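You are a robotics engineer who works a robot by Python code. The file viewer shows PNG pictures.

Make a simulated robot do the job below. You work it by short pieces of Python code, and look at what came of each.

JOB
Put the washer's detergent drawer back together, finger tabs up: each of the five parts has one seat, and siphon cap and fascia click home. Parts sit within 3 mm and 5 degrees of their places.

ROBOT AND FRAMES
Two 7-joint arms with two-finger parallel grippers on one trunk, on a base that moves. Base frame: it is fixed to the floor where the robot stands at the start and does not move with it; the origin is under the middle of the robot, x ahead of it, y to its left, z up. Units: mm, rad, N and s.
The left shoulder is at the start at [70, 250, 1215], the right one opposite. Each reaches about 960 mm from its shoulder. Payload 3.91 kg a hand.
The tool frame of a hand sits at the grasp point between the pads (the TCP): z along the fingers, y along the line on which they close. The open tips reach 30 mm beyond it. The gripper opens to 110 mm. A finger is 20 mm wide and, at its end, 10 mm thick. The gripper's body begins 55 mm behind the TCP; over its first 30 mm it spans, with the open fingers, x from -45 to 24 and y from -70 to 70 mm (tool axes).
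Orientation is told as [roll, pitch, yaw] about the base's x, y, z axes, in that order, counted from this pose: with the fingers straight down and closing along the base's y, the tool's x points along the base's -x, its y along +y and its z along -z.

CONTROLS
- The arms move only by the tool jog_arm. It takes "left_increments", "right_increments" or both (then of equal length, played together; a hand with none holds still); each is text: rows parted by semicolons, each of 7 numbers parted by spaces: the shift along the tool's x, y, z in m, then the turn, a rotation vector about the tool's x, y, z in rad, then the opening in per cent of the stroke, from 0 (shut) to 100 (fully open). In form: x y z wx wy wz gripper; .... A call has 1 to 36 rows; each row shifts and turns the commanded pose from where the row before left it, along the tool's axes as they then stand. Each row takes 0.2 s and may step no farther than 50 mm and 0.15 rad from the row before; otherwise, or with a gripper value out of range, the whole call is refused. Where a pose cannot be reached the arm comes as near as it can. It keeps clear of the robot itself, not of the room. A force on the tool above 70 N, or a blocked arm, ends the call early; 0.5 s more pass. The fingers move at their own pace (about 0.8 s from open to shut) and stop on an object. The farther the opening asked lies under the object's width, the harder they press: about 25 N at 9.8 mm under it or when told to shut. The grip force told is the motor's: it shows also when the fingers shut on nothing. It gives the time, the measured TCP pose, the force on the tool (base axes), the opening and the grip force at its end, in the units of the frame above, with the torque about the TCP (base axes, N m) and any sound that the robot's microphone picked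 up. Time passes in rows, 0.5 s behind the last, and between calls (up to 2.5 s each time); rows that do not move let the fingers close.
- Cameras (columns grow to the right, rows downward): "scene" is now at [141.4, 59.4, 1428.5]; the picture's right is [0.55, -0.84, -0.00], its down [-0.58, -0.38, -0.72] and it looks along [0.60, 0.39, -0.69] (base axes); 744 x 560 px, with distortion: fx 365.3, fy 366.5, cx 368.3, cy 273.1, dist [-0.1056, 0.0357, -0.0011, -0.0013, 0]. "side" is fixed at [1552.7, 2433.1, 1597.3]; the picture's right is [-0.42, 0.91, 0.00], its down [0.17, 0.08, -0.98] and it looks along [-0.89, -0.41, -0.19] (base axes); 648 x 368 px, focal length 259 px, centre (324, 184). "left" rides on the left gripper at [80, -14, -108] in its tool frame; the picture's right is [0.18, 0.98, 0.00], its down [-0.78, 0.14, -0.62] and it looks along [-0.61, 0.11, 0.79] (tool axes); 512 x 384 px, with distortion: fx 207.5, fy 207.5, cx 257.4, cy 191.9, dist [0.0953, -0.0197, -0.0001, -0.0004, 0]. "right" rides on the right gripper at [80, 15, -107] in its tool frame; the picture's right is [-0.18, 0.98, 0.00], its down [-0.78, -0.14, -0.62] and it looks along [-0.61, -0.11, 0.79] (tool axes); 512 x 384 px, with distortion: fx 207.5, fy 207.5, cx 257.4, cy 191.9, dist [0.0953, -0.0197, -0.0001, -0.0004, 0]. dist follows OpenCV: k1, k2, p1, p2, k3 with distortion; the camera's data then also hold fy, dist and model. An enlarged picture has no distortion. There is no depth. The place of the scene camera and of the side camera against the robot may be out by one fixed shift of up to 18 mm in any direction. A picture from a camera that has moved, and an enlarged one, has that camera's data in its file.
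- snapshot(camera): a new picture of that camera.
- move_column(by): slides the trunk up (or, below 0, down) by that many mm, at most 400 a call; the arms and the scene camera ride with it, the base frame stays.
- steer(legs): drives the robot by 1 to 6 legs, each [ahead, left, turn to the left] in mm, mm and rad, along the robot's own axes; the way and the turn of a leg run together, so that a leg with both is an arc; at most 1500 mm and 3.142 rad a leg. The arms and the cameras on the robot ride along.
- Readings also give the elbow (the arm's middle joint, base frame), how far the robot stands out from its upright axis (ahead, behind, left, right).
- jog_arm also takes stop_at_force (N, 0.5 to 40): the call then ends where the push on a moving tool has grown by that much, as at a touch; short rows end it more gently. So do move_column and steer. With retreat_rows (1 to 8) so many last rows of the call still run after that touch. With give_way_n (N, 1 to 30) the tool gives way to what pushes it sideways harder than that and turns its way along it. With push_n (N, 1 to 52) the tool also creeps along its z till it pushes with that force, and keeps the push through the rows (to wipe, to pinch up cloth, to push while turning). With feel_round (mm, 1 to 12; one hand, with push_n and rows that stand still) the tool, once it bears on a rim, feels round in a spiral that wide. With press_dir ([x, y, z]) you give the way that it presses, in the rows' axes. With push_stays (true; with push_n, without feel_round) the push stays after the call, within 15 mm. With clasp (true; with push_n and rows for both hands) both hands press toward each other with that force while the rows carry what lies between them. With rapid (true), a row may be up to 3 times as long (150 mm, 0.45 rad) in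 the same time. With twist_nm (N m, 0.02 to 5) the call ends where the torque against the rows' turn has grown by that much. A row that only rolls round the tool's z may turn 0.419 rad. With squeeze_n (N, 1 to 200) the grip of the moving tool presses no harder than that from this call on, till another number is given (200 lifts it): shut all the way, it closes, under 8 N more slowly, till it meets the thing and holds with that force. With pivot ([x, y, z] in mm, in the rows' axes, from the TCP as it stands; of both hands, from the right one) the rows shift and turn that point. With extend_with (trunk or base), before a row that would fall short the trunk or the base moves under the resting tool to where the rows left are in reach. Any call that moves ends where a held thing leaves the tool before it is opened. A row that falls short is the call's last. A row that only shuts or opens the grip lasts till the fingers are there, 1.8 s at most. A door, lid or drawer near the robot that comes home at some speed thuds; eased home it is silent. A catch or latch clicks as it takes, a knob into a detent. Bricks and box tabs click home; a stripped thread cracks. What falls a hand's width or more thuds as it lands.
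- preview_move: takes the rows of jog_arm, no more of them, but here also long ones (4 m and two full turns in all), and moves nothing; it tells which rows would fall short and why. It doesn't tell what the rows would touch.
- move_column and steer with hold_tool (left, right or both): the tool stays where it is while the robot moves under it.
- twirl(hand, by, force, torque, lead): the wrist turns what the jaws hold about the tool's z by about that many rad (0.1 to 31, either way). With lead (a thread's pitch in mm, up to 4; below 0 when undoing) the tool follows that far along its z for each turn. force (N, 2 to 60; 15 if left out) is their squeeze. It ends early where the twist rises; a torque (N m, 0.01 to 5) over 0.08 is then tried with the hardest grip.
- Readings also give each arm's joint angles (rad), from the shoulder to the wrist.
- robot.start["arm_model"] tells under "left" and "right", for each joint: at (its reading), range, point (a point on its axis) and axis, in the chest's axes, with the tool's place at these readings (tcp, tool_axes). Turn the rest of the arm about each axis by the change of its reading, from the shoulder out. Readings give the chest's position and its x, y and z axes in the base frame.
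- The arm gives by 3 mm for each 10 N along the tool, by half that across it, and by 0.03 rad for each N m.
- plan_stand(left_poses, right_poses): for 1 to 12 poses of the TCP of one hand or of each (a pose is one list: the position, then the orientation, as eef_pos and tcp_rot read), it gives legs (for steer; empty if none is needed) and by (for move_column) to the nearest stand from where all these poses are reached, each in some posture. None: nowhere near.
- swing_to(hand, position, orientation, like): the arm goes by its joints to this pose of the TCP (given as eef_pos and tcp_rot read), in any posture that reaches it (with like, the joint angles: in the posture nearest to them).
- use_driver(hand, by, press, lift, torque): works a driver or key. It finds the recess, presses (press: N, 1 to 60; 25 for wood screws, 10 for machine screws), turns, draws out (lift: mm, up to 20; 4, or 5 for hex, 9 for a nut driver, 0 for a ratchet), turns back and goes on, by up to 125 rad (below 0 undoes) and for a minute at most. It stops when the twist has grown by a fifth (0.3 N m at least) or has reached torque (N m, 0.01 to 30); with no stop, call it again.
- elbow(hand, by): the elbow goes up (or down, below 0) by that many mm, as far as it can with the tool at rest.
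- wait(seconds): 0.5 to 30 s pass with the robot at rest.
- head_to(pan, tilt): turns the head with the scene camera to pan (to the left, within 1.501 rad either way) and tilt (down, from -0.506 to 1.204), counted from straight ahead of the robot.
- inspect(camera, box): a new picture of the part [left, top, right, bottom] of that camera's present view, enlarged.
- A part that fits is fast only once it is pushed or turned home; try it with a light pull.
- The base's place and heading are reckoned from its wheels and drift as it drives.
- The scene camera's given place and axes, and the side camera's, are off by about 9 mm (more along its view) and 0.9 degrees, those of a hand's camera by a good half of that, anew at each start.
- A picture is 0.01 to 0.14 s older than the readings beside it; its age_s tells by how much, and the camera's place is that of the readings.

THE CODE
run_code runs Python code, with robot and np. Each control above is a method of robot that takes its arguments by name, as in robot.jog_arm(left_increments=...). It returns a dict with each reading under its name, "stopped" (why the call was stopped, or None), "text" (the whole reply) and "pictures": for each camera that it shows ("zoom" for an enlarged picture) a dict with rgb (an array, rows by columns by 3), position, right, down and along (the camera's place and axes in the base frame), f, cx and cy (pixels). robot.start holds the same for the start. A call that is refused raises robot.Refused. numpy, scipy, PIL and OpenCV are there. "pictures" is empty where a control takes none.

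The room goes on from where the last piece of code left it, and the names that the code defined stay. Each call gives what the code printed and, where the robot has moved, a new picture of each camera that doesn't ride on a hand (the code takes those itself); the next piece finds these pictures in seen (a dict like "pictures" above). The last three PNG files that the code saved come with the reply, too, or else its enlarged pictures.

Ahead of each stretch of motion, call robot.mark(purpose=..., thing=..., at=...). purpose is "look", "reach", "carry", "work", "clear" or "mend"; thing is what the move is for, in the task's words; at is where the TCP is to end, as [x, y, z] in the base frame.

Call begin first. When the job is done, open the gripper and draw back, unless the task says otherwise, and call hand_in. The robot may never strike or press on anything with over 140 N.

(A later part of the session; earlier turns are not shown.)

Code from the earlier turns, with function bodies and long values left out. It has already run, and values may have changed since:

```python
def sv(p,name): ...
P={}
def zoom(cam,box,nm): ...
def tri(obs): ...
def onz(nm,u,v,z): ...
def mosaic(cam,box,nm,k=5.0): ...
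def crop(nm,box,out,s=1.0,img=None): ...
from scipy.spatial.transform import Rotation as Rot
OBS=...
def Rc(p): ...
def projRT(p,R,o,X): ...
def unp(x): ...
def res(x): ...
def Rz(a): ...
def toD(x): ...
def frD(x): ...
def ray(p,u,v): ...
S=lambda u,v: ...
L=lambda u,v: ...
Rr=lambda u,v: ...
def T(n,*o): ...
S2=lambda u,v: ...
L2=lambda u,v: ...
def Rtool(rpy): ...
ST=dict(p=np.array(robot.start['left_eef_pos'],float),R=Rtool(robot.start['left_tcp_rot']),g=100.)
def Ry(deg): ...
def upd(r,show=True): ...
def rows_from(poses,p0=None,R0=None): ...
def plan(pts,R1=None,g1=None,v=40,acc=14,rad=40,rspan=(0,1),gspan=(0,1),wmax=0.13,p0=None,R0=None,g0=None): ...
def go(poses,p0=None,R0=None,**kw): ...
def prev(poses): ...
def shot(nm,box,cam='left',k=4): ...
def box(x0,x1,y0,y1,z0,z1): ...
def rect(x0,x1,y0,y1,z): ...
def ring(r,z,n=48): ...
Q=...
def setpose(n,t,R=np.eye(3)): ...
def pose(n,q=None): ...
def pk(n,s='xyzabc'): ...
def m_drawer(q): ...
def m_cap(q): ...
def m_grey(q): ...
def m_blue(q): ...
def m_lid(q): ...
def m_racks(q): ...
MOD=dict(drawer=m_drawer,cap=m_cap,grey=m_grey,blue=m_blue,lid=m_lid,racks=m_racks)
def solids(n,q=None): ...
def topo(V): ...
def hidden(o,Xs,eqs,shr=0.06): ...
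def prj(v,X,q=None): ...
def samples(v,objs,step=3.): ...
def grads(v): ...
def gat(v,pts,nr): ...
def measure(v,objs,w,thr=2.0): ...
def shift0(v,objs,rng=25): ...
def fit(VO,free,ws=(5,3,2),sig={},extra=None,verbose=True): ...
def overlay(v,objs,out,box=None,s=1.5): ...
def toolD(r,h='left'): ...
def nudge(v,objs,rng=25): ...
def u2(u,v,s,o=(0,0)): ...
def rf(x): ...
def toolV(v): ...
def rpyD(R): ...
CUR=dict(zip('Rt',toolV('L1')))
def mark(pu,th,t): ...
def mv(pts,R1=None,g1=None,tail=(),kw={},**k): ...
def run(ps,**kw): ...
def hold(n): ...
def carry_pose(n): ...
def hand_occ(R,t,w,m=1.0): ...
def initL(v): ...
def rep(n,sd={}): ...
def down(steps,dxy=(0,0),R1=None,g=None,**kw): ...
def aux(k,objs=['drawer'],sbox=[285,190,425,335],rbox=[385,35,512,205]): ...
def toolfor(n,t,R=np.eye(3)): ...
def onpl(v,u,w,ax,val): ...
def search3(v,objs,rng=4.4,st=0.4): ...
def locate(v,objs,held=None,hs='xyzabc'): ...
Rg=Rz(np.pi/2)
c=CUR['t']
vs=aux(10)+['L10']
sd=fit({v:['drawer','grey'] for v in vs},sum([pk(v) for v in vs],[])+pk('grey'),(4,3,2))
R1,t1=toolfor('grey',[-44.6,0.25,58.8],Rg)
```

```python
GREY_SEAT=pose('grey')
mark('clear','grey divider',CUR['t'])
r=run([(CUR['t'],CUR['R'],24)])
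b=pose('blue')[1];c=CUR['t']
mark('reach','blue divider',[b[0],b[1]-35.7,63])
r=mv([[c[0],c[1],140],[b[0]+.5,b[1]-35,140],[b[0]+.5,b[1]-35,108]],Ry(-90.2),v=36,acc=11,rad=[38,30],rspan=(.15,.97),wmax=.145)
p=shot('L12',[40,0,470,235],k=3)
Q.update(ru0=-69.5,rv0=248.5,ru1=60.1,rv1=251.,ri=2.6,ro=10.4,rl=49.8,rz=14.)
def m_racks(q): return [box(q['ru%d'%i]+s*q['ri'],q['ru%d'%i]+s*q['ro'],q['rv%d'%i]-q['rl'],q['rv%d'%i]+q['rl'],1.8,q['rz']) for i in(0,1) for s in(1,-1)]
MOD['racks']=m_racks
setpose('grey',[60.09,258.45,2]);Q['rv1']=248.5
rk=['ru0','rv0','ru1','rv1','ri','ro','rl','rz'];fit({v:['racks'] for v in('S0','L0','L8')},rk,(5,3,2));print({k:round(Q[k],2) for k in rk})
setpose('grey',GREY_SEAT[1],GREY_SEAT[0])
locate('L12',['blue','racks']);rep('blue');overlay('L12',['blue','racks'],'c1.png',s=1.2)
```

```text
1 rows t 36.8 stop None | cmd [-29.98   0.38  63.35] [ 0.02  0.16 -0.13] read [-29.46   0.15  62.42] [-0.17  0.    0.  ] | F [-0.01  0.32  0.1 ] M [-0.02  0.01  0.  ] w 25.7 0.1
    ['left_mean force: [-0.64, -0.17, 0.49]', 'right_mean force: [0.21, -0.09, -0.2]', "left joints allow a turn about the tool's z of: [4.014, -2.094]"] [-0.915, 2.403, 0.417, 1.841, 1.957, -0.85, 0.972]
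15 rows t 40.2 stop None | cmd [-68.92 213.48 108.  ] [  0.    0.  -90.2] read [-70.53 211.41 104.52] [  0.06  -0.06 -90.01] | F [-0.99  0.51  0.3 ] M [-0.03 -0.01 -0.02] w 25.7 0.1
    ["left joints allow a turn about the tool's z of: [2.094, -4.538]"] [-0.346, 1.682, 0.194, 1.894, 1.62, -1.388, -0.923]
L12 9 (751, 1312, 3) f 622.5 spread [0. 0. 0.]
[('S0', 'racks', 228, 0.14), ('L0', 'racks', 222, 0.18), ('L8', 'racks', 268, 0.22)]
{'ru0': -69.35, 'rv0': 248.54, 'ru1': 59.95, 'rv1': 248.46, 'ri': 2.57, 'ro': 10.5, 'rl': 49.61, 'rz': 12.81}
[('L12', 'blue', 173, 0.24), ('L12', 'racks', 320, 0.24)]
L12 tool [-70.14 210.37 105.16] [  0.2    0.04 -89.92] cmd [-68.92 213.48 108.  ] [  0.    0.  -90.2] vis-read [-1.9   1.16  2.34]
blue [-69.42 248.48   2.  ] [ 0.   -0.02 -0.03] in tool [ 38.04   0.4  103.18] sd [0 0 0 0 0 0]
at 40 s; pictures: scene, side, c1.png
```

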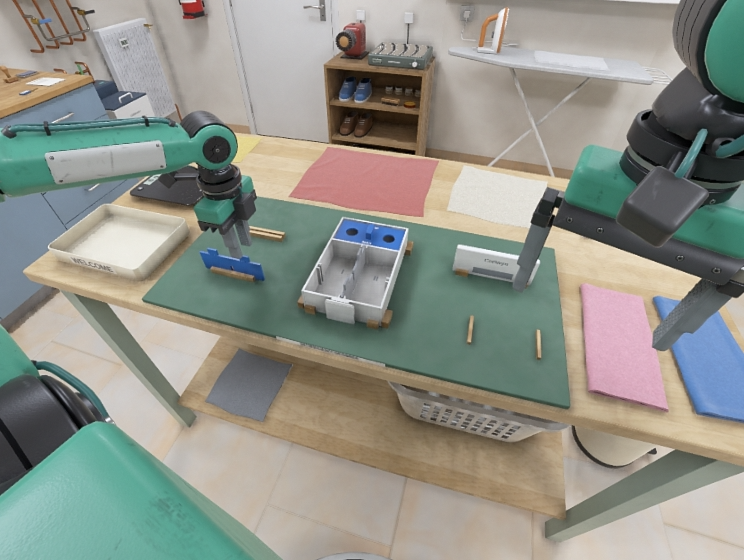

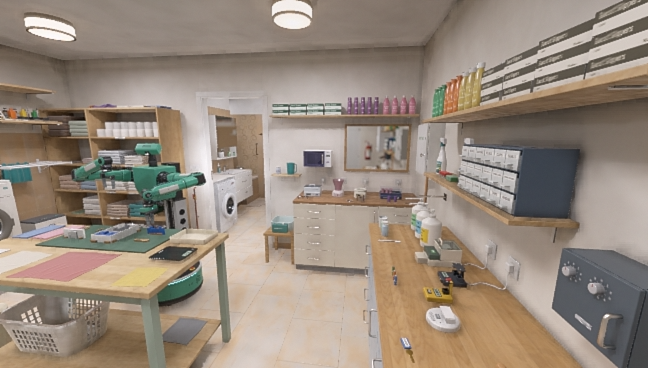

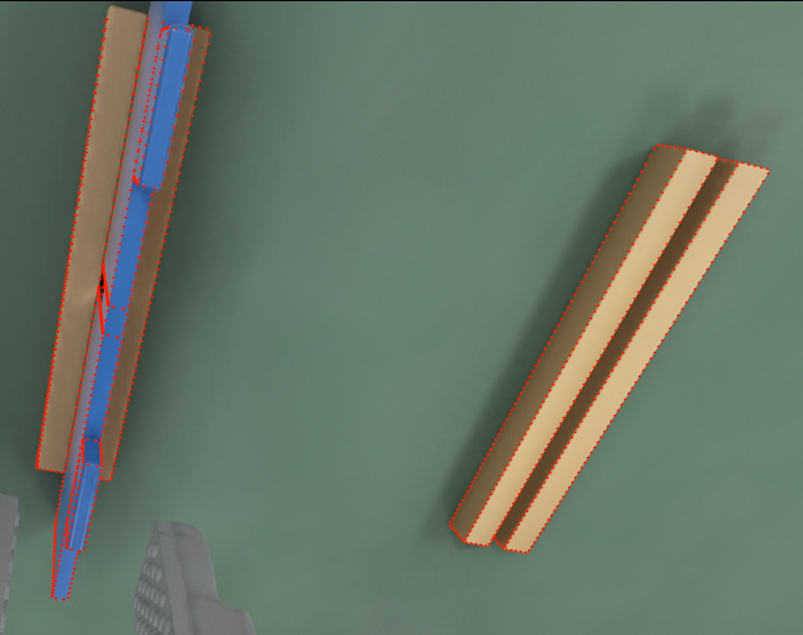

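```python
r=mv([[-69.6,212.3,85],[-69.6,212.3,64]],Ry(-90),v=20,acc=9,rad=15,rspan=(0,.5),tail=[0])
assert r['stopped'] is None and 2<r['left_gripper_width']<5
hold('blue');R1,t1=toolfor('blue',[-44.4,-1.5,57.5]);print(t1,rpyD(R1))
c=CUR['t'];mark('carry','blue divider',t1-[0,0,52])
r=mv([[c[0],c[1],150],[t1[0],t1[1],150],t1],R1,v=38,acc=10,rad=[35,28])
p=shot('L13',[40,0,470,235],k=3)
locate('L13',['drawer','grey'],'blue');overlay('L13',['blue','grey','drawer'],'c1.png',s=1.1)
vs=aux(13)+['L13']
sd=fit({v:['drawer','grey','blue'] for v in vs},sum([pk(v) for v in vs],[])+pk('blue')+pk('grey'),(4,3,2));CUR['R'],CUR['t']=toolV('L13');rep('blue',sd);rep('grey',sd)
overlay('S13',['drawer','grey','blue'],'c2.png');overlay('R13',['drawer','grey','blue'],'c3.png')
```

```text
5 rows t 41.7 stop None | cmd [-69.6 212.3  64. ] [  0.   0. -90.] read [-68.54 213.84  63.32] [ -0.06  -0.06 -90.01] | F [-0.62 -0.33  0.  ] M [0.01 0.02 0.  ] w 3.5 24.7
    ["left joints allow a turn about the tool's z of: [2.094, -4.538]"] [-0.478, 1.728, 0.187, 1.876, 1.616, -1.244, -0.922]
[-44.53 -37.68 119.5 ] [ -0.02   0.   -89.97]
13 rows t 44.8 stop None | cmd [-44.53 -37.68 119.5 ] [ -0.02   0.   -89.97] read [-46.3  -36.43 120.12] [  0.06  -0.06 -90.01] | F [-0.18 -0.57  0.1 ] M [-0.02  0.05 -0.02] w 3.4 25.3
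    ["left joints allow a turn about the tool's z of: [2.443, -3.665]"] [-0.864, 2.377, 0.567, 1.894, 1.95, -1.011, -0.504]
L13 9 (751, 1312, 3) f 622.5 spread [0. 0. 0.]
[('L13', 'drawer', 591, 0.22), ('L13', 'grey', 170, 0.39)]
L13 tool [-46.62 -36.19 121.33] [  0.09  -0.02 -90.  ] cmd [-44.53 -37.68 119.5 ] [ -0.02   0.   -89.97] vis-read [-2.63  2.44  2.91]
[('L13', 'blue', 131, 0.23)]
blue [-46.68  -0.2   58.54] [-0.71 -0.21  0.03] in tool [36.01 -0.16 62.77] sd [0.06 0.31 0.36 0.61 0.12 0.11]
S13 4 (940, 1108, 3) f 1826.5 spread [0. 0. 0.]
S13 [-1. -1.]
[('S13', 'drawer', 816, 0.13)]
R13 6 (896, 720, 3) f 1037.5 spread [0. 0. 0.]
R13 [1. 0.]
[('R13', 'drawer', 711, 0.13)]
[('S13', 'drawer', 814, 0.14), ('S13', 'grey', 103, 0.36), ('S13', 'blue', 172, 0.11), ('R13', 'drawer', 712, 0.14), ('R13', 'grey', 114, 0.37), ('R13', 'blue', 96, 0.11), ('L13', 'drawer', 590, 0.2), ('L13', 'grey', 168, 0.31), ('L13', 'blue', 133, 0.22)]
blue [-46.84   0.33  58.98] [-0.09 -0.19 -0.05] in tool [36.57 -0.28 62.31] sd [0.05 0.05 0.07 0.1  0.11 0.08]
grey [-43.86   0.17   6.02] [-0.16  0.02 89.98] in tool [ 36.4    2.59 115.27] sd [0.11 0.07 0.09 0.25 0.21 0.07]
at 45 s; pictures: scene, side, c1.png, c2.png, c3.png
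```

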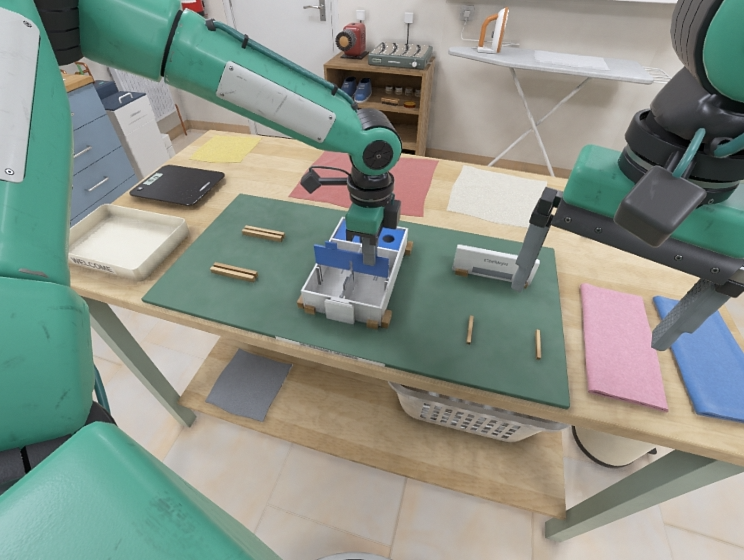

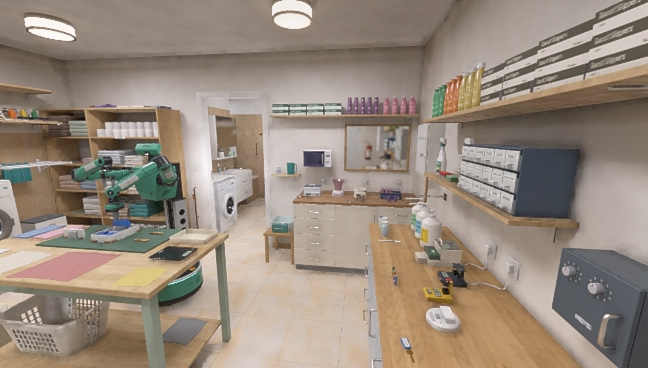

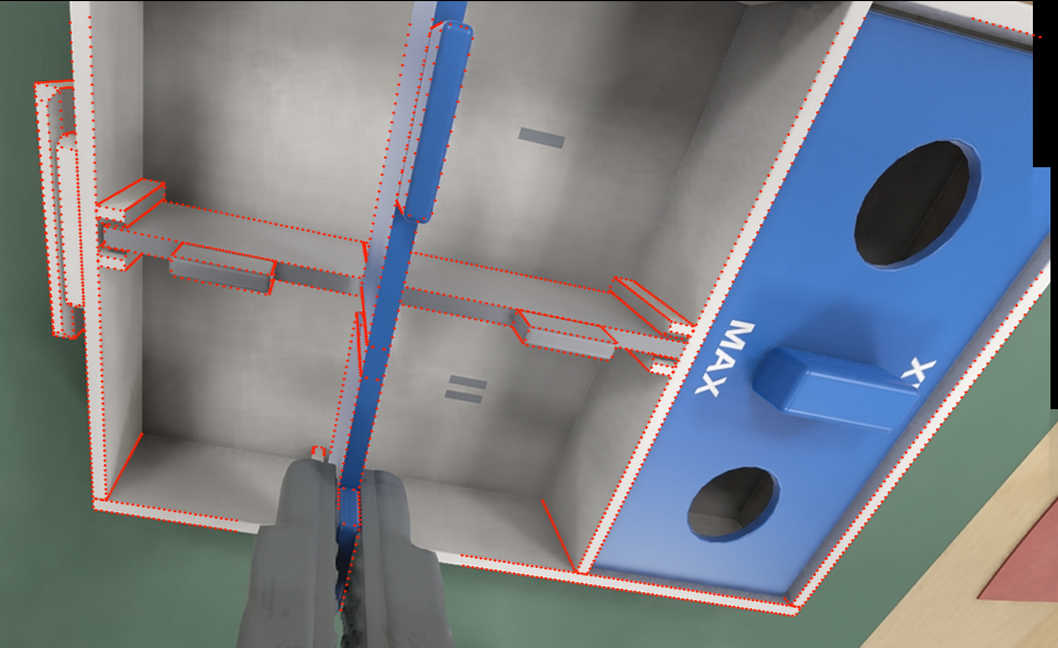

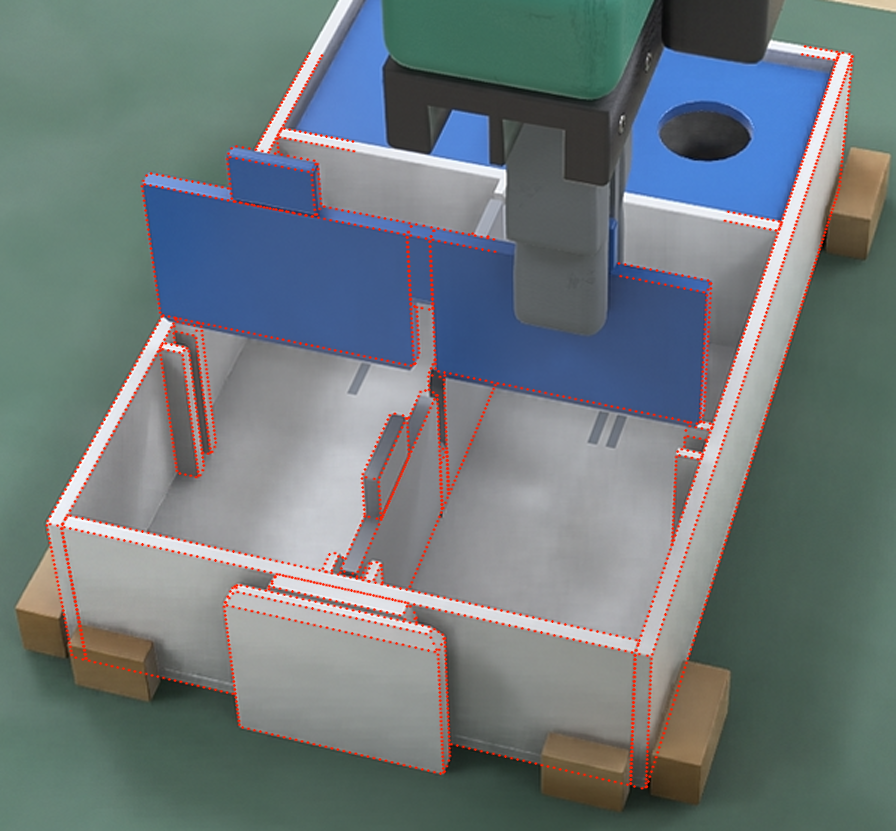

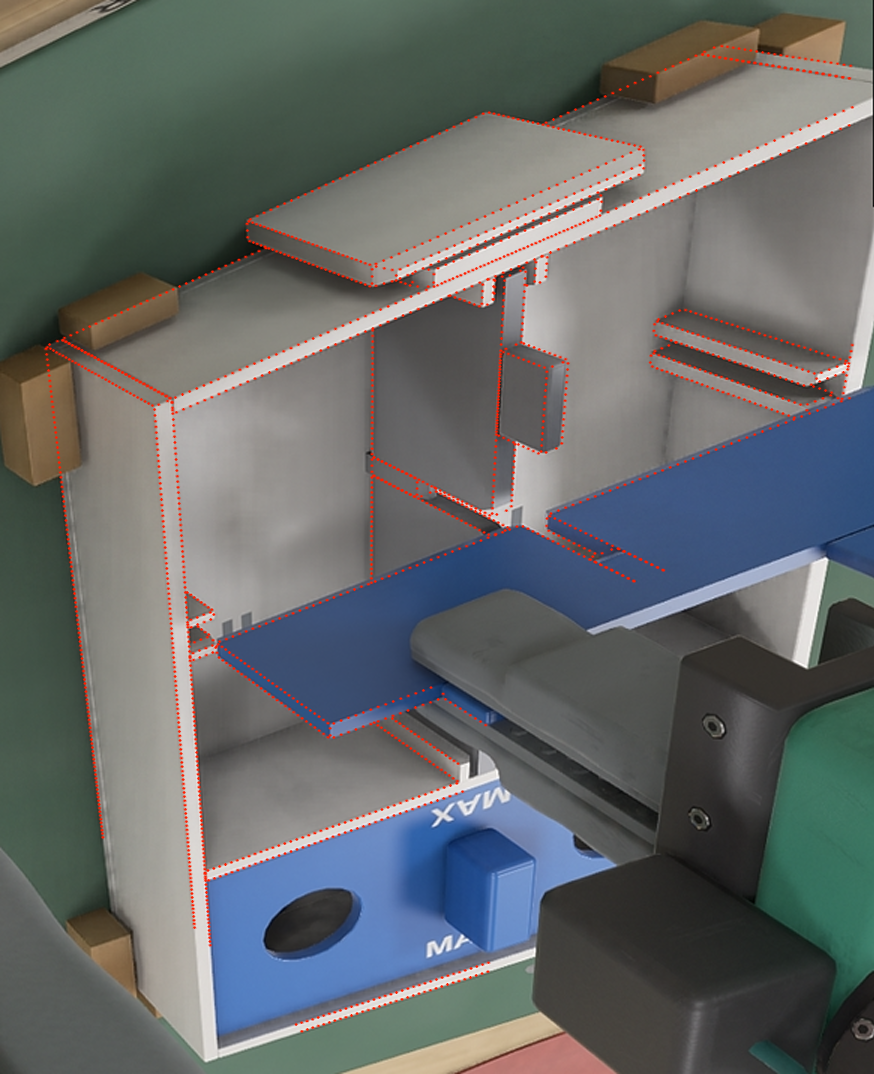

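```python
hold('blue');R1,t1=toolfor('blue',[-44.85,0.1,59]);print(t1,rpyD(R1))
r=down([2,3,3,3,4]+[5]*6+[4,3,2,2,2,2],(t1-CUR['t'])[:2],R1,stop_at_force=9)
p=shot('L14',[40,0,470,235],k=3)
locate('L14',['drawer'],'blue');overlay('L14',['blue','grey','drawer'],'c1.png',s=1.1)
vs=aux(14)+['L14']
sd=fit({v:['drawer','grey','blue'] for v in vs},sum([pk(v) for v in vs],[])+pk('blue')+pk('grey'),(4,3,2));CUR['R'],CUR['t']=toolV('L14');rep('blue',sd);rep('grey',sd)
overlay('S14',['drawer','grey','blue'],'c2.png')
```

```text
[-44.46 -36.57 121.25] [ -0.07   0.1  -89.95]
17 rows t 48.6 stop stopped in row 17 (left hand): the force on the tool changed by as much as was asked; the commanded pose now lies on the row's line, as far along as the tool got | cmd [-44.46 -36.57  61.28] [ -0.07   0.1  -89.95] read [-42.97 -36.5   67.72] [ -0.06  -0.06 -90.01] | F [-1.9   0.27  0.3 ] M [-0.02  0.07 -0.02] w 3.4 24.6
    ["left joints allow a turn about the tool's z of: [2.443, -3.491]", "stopped in row 17 (left hand): the force on the tool changed by as much as was asked; the commanded pose now lies on the row's line, as far along as the tool got"] [-0.97, 2.402, 0.546, 1.869, 1.887, -0.916, -0.478]
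L14 9 (751, 1312, 3) f 622.5 spread [0. 0. 0.]
[('L14', 'drawer', 510, 0.22)]
L14 tool [-43.79 -35.82  68.63] [ -0.02  -0.05 -90.04] cmd [-44.46 -36.57  67.72] [ -0.07   0.1  -89.95] vis-read [-3.12  2.88  2.61]
[('L14', 'blue', 127, 0.27)]
blue [-44.13   0.49   6.13] [-0.37  0.09 -0.03] in tool [36.36 -0.35 62.47] sd [0.05 0.3  0.49 0.6  0.1  0.1 ]
S14 4 (940, 1108, 3) f 1826.5 spread [0. 0. 0.]
S14 [-1. -1.]
[('S14', 'drawer', 719, 0.11)]
R14 6 (896, 720, 3) f 1037.5 spread [0. 0. 0.]
R14 [1. 0.]
[('R14', 'drawer', 572, 0.15)]
[('S14', 'drawer', 715, 0.1), ('S14', 'grey', 89, 0.46), ('S14', 'blue', 112, 0.14), ('R14', 'drawer', 581, 0.14), ('R14', 'grey', 69, 0.38), ('R14', 'blue', 51, 0.25), ('L14', 'drawer', 511, 0.24), ('L14', 'grey', 171, 0.25), ('L14', 'blue', 126, 0.37)]
blue [-44.13   0.77   6.15] [-0.06  0.05 -0.01] in tool [36.64 -0.34 62.45] sd [0.04 0.09 0.09 0.17 0.1  0.1 ]
grey [-43.91   0.21   6.08] [-0.12  0.01 89.99] in tool [36.07 -0.13 62.52] sd [0.08 0.08 0.09 0.22 0.19 0.07]
at 49 s; pictures: scene, side, c1.png, c2.png
```

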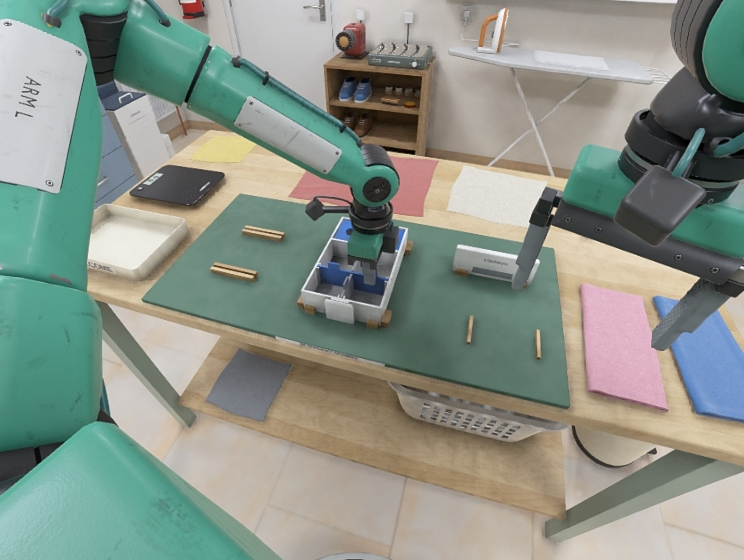

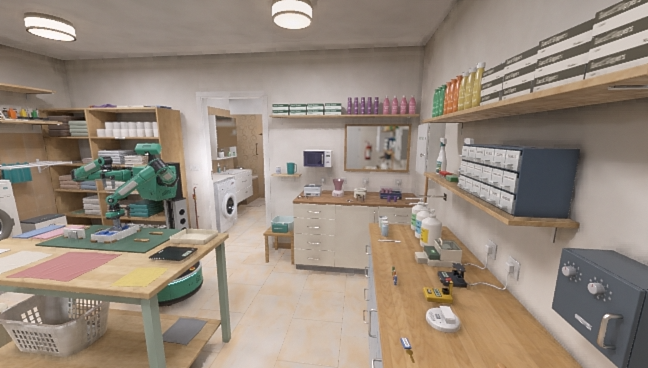

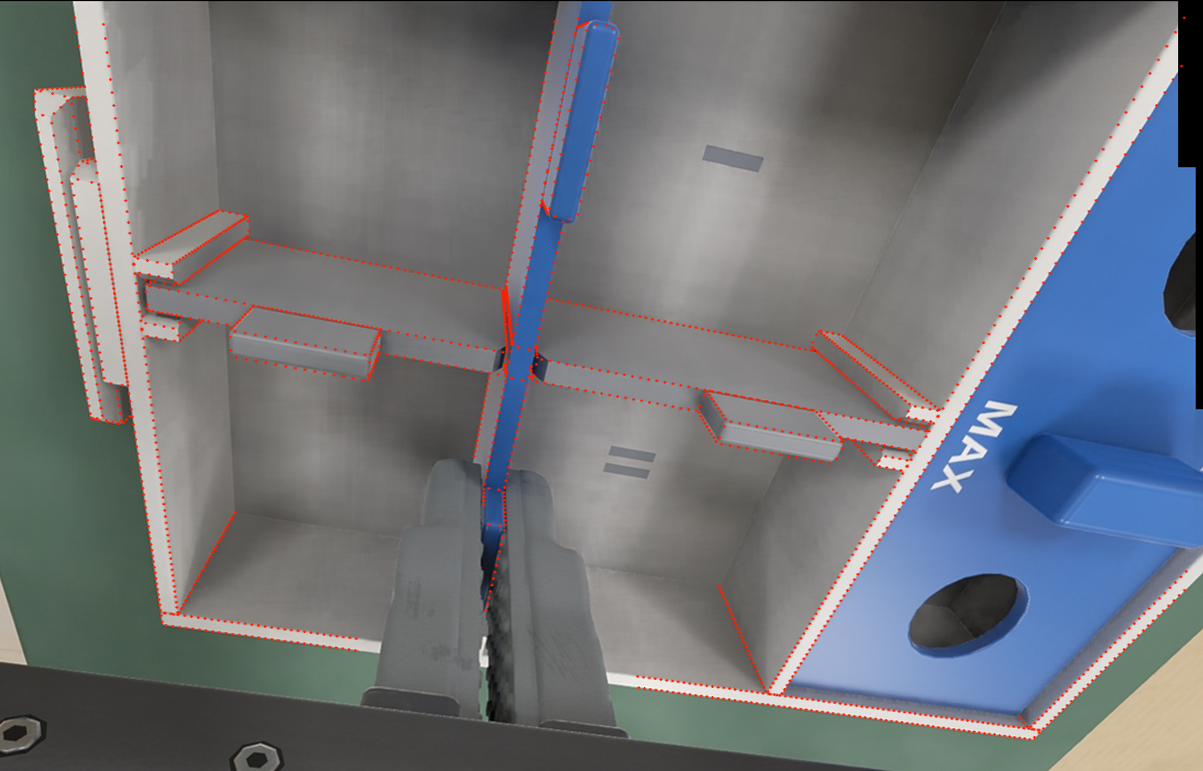

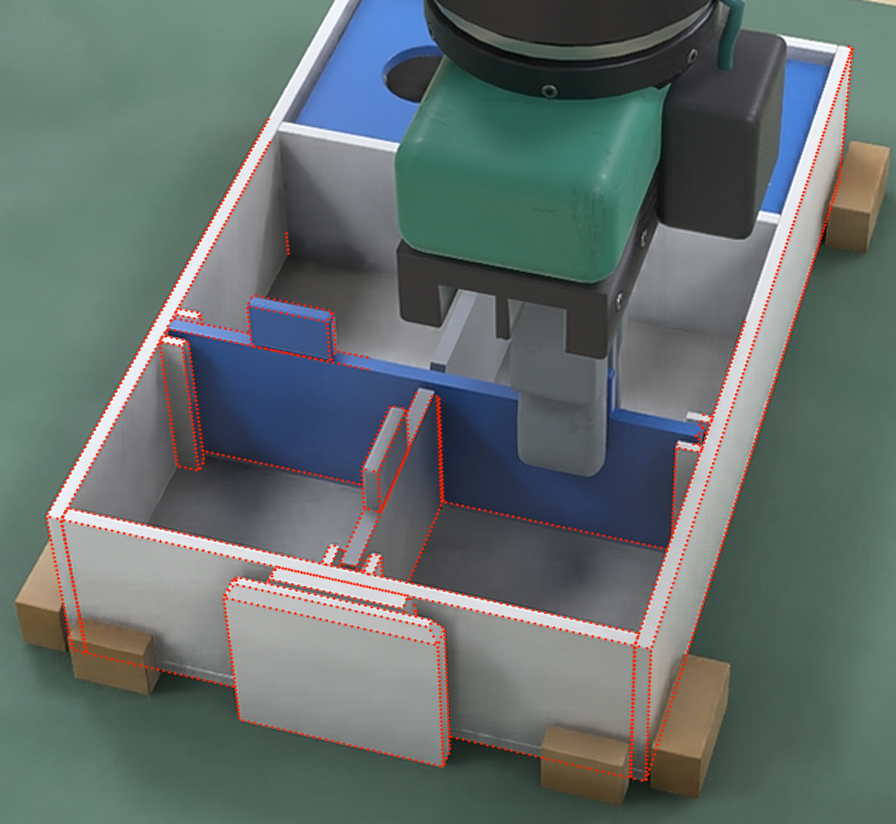

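```python
Q.update(fw=80.,ft=8.,fh=60.,fa=5.6,fb=9.,fi=26.6,fo=31.,fl=18.6,fz0=0.,fz1=49.5,fz2=53.5,b0=9.,b1=22.,bw=39.8,fc=0.9)
def m_fascia(q):
    g=type('o',(),q);c=g.fc
    S=[np.r_[box(-g.ft,0,-g.fw+c,g.fw-c,c,g.fh-c),box(-g.ft+c,-c,-g.fw,g.fw,c,g.fh-c),box(-g.ft+c,-c,-g.fw+c,g.fw-c,0,g.fh)],box(0,g.fb,-g.fo,g.fo,g.fz1,g.fz2),box(-g.ft-.1,-g.ft+.3,-g.bw,g.bw,g.b0,g.b1)]
    for s in(1,-1): S+=[box(0,g.fb,s*g.fi,s*g.fo,g.fz0,g.fz1),box(g.fa,g.fb,s*g.fl,s*g.fi,g.fz0,g.fz1)]
    return S
MOD['fascia']=m_fascia
def triD(*obs):
    A=np.zeros((3,3));b=np.zeros(3);L_=[]
    for v,u,w in obs:
        R,o=pose(v);p=P[v];d=R@np.array([(u-p['cx'])/p['f'],(w-p['cy'])/p['f'],1]);d/=np.linalg.norm(d);M=np.eye(3)-np.outer(d,d);A+=M;b+=M@o;L_.append((o,M))
    x=np.linalg.solve(A,b);return x,[round(float(np.linalg.norm(M@(x-o))),2) for o,M in L_]
for n in('bTL','bTR','bBL','bBR'): print(n,*triD(*[(c,*uv) for c,uv in OBS[n].items()]))
print('topR',*triD(('S0',2215,499),('R0',474,1115)))
print('topL',*triD(('S0',1793,422),('L0',184,906)))
setpose('fascia',[70,-258.5,2.5],Rot.from_euler('y',7,degrees=True).as_matrix())
for v in('S0','L0','R0'):P[v]['scene']=['drawer','racks','fascia']
P['D0']['scene']=['drawer','racks','fascia']
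fit({'D0':['drawer','racks']},pk('D0'),(3,2),sig={k:.3 for k in pk('D0','abc')})
P['s1']['scene']=P['D0']['scene'];setpose('s1',pose('D0')[1],pose('D0')[0])
overlay('S0',['fascia'],'c1.png',s=2.5);overlay('R0',['fascia'],'c2.png',s=3);overlay('s1',['fascia'],'c3.png',s=3)
```

```text
bTL [  63.1  -218.52   25.09] [0.04, 0.04]
bTR [  60.96 -297.43   27.24] [0.02, 0.02]
bBL [  61.21 -218.4    12.43] [0.55, 0.55]
bBR [  60.49 -297.6    12.9 ] [0.14, 0.14]
topR [  73.34 -336.52   64.86] [0.06, 0.06]
topL [ -21.13 -178.49  157.65] [12.18, 12.18]
[('D0', 'drawer', 937, 0.35), ('D0', 'racks', 346, 0.41)]
at 49 s; pictures: c1.png, c2.png, c3.png
```

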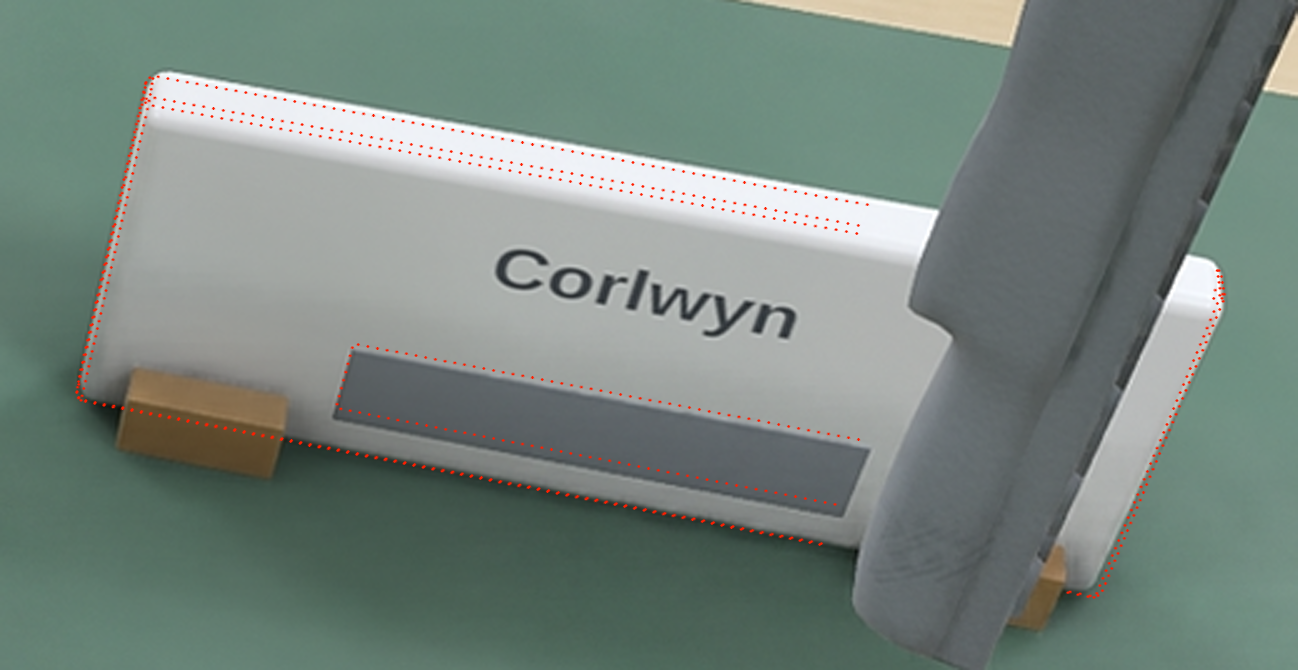

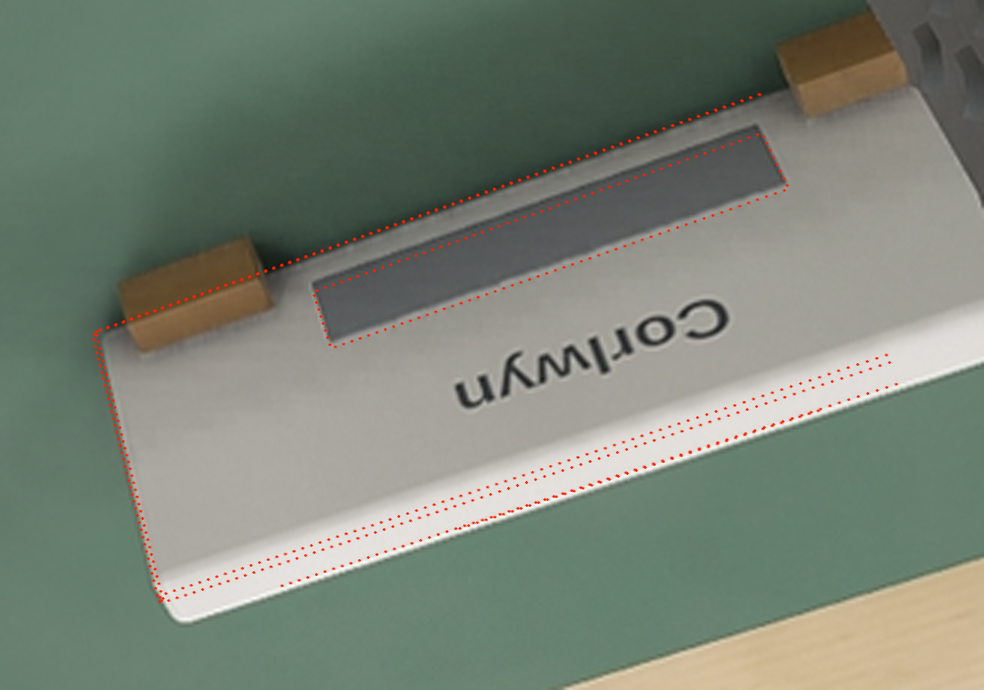

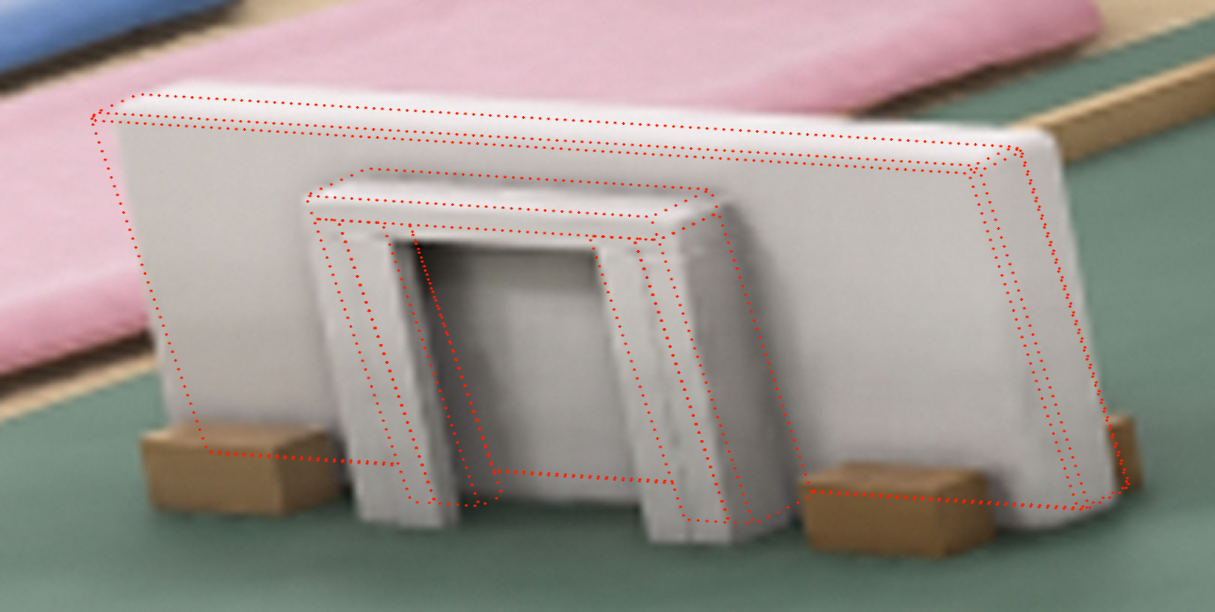

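```python
Q.update(ft=11.,fh=63.,fo=34.,fc=1.2,b0=9.5,b1=23.,fw=79.5,fz1=49.3,fz2=54.)
setpose('fascia',[73.,-258.3,1.7])
fs=['fw','ft','fh','fb','fo','fl','fz1','fz2','b0','b1','bw','fc']
fit({'s1':['fascia']},pk('s1','yz'),(8,5))
sd=fit({'S0':['fascia'],'R0':['fascia'],'s1':['fascia']},pk('s1','yz')+fs+pk('fascia','xybc'),(6,4,3,2),sig={k:1.5 for k in fs});rep('fascia',sd);print({k:round(Q[k],2) for k in fs})
overlay('S0',['fascia'],'c1.png',s=2);overlay('R0',['fascia'],'c2.png',s=2.5);overlay('s1',['fascia'],'c3.png',s=3)
```

```text
[('s1', 'fascia', 442, 1.02)]
[('S0', 'fascia', 346, 0.23), ('R0', 'fascia', 274, 0.14), ('s1', 'fascia', 431, 0.38)]
fascia [  78.24 -258.43    1.7 ] [ 0.   -0.11 -0.  ] in tool [-222.48  122.19   67.03] sd [0.1  0.05 0.   0.   0.15 0.07]
{'fw': 79.67, 'ft': 13.29, 'fh': 61.01, 'fb': 7.11, 'fo': 33.63, 'fl': 18.59, 'fz1': 45.5, 'fz2': 54.17, 'b0': 6.44, 'b1': 22.09, 'bw': 39.78, 'fc': 0.72}
at 49 s; pictures: c1.png, c2.png, c3.png
```

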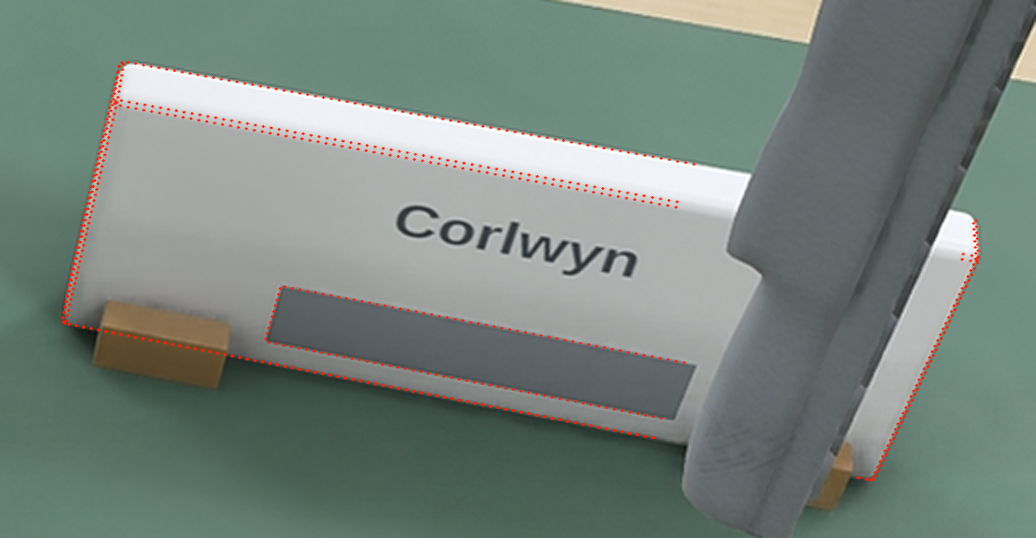

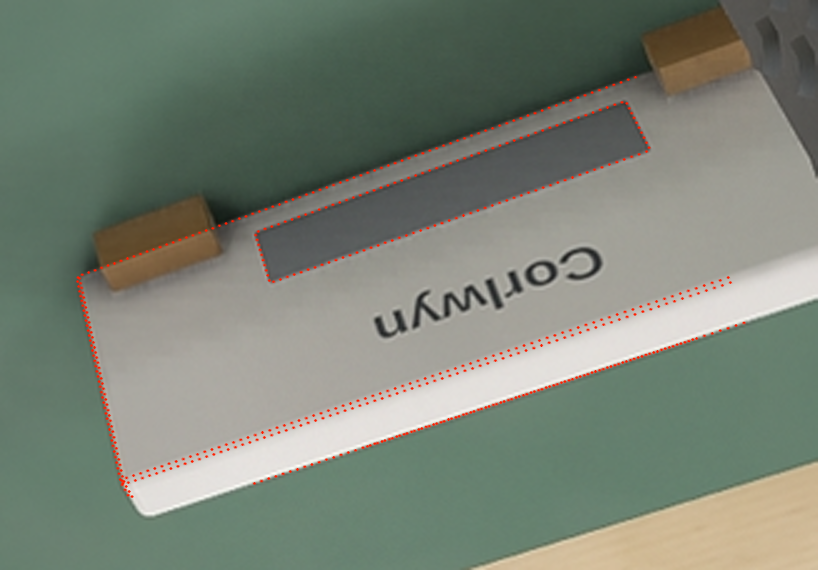

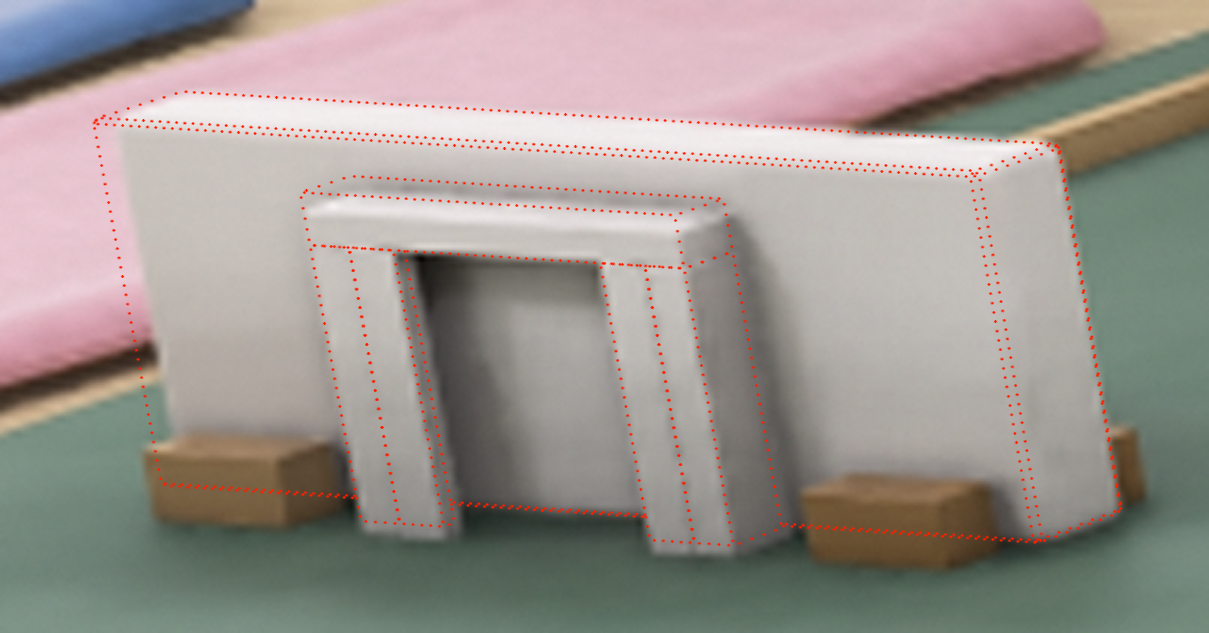

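```python
Q.update(ft=10.,fh=65.5,fb=9.5,fc=1.0,fz1=49.3,fz2=54.);setpose('fascia',[75.,-258.4,1.7])
OFF=np.array([-2.5,2.2,2.3])
mark('clear','blue divider',CUR['t'])
r=run([(CUR['t'],CUR['R'],26)])
c=CUR['t']
mark('reach','fascia',[70,-258.4,88])
r=mv([[c[0],c[1],145],[70,-258.4,145],[70,-258.4,118]],Ry(-90),v=40,acc=11,rad=[38,27])
p=shot('L15',[100,0,400,235],k=4)
initL('L15');overlay('L15',['fascia'],'c1.png',box=[0,0,1400,1100],s=1.2)
```

```text
1 rows t 49.3 stop None | cmd [-43.8  -35.83  68.62] [ -0.    -0.03 -90.04] read [-42.64 -35.1   67.62] [ -0.11   0.   -89.9 ] | F [-0.11 -0.7  -0.1 ] M [0.01 0.02 0.01] w 28.5 0.1
    ['left_mean force: [-0.22, -0.27, 0.42]', 'right_mean force: [-0.13, -0.14, -0.02]', "left joints allow a turn about the tool's z of: [2.443, -3.491]"] [-0.972, 2.402, 0.548, 1.868, 1.888, -0.915, -0.48]
12 rows t 51.2 stop None | cmd [  70.  -258.4  118. ] [  0.   0. -90.] read [  19.19 -154.62  145.32] [ -0.11   0.   -89.72] | F [ 0.19 -0.06  0.6 ] M [ 0.02 -0.03  0.01] w 28.5 0.1
    ['left hand out of reach, approached as far as the arm can: row 7 (row 7: joint 1, 2 at its end (1 is at the shoulder); short by 7.0 mm and 0.0 rad)', "left joints allow a turn about the tool's z of: [2.443, -3.491]"] [-1.152, 2.555, 0.969, 1.559, 1.941, -1.236, -0.468]
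L15 9 (938, 1276, 3) f 830.0 spread [0. 0. 0.]
at 51 s; pictures: scene, side, c1.png
```

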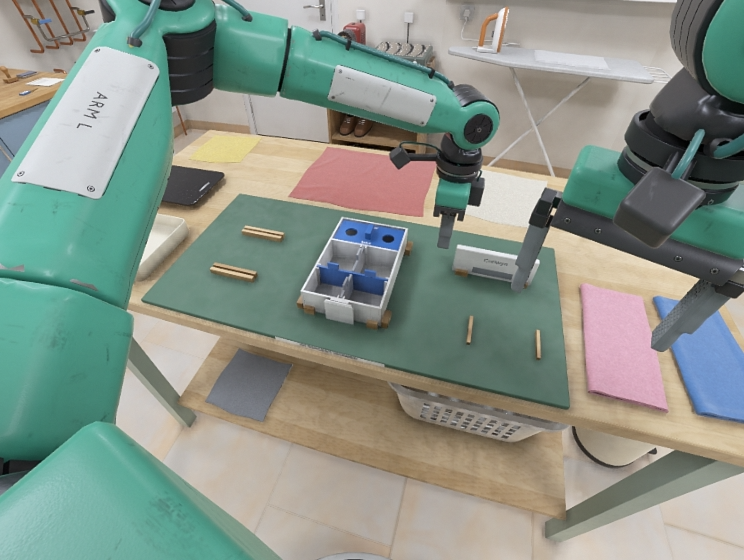

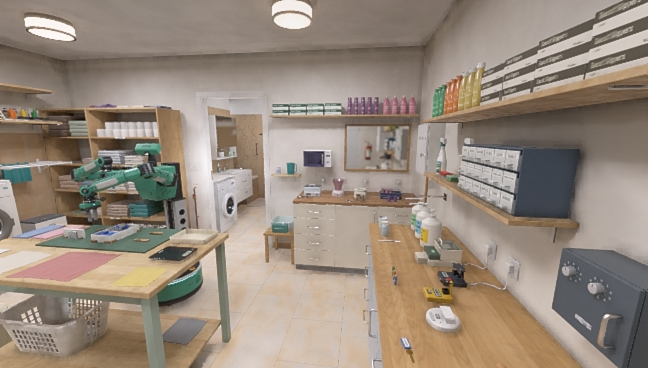

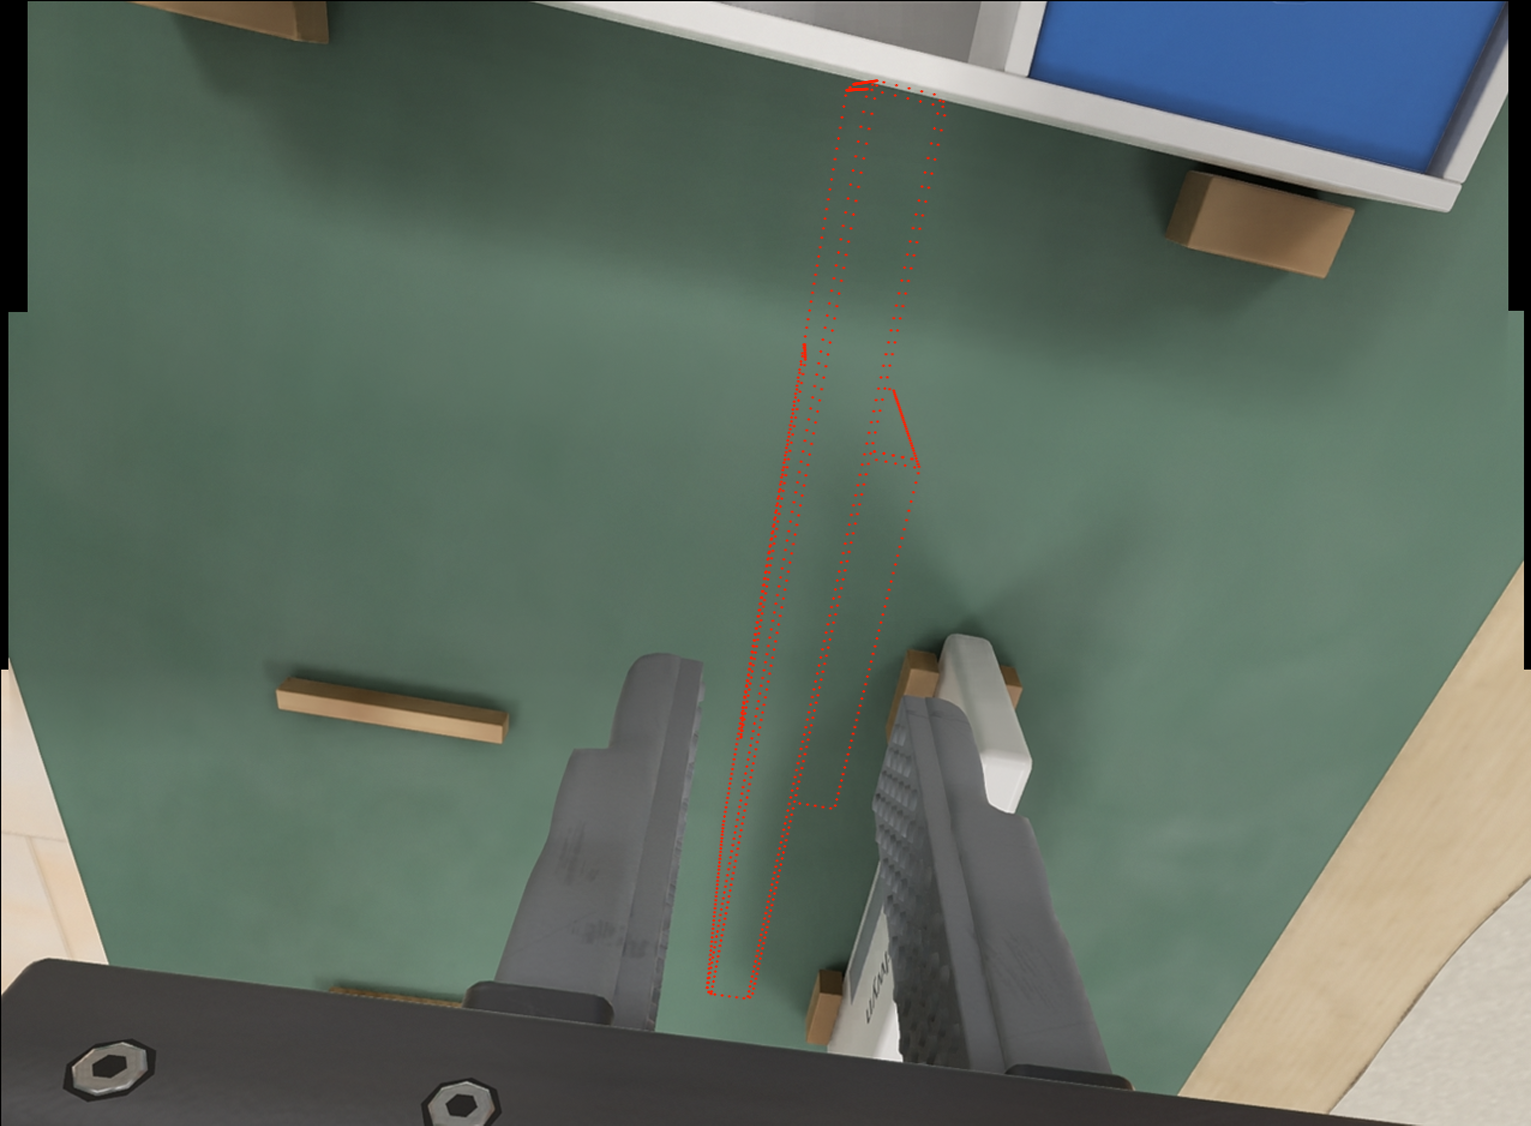

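```python
R,t=toolD(ST['r']);CUR['R'],CUR['t']=R,t+OFF
print(ST['r']['left_elbow'],ST['r']['chest position'])
def pv(ps): print(len(ps),robot.preview_move(left_increments=rows_from(ps,CUR['t'],CUR['R']))['text'])
ps=plan([[70,-258.4,145],[70,-258.4,118]],Ry(-90),p0=CUR['t'],R0=CUR['R'],v=22,acc=8,rad=27)
pv(ps)
rest=[(np.array(k,float),Ry(-90),26) for k in([70,-258.4,87],[70,-258.4,160],[-127,0,160],[-127,0,85])]
pv(ps+rest)
```

```text
[387.3, 457.6, 1346.1] [4.5, 1.5, 1216.3]
9 left hand would fall short: row 1, 2, 3, 4, 5, 6, 7, 8 (row 1: joint 1, 2 at its end (1 is at the shoulder); short by 4.0 mm and 0.0 rad; another posture of the arm reaches the last pose; with extend_with the robot looks for a place from which the rows are in reach)
13 left hand would fall short: row 1, 2, 3, 4, 5, 6, 7, 8, 9, 10, 11, 12 (row 1: joint 1, 2 at its end (1 is at the shoulder); short by 4.0 mm and 0.0 rad; another posture of the arm reaches the last pose; with extend_with the robot looks for a place from which the rows are in reach)
at 51 s; pictures: scene, side
```

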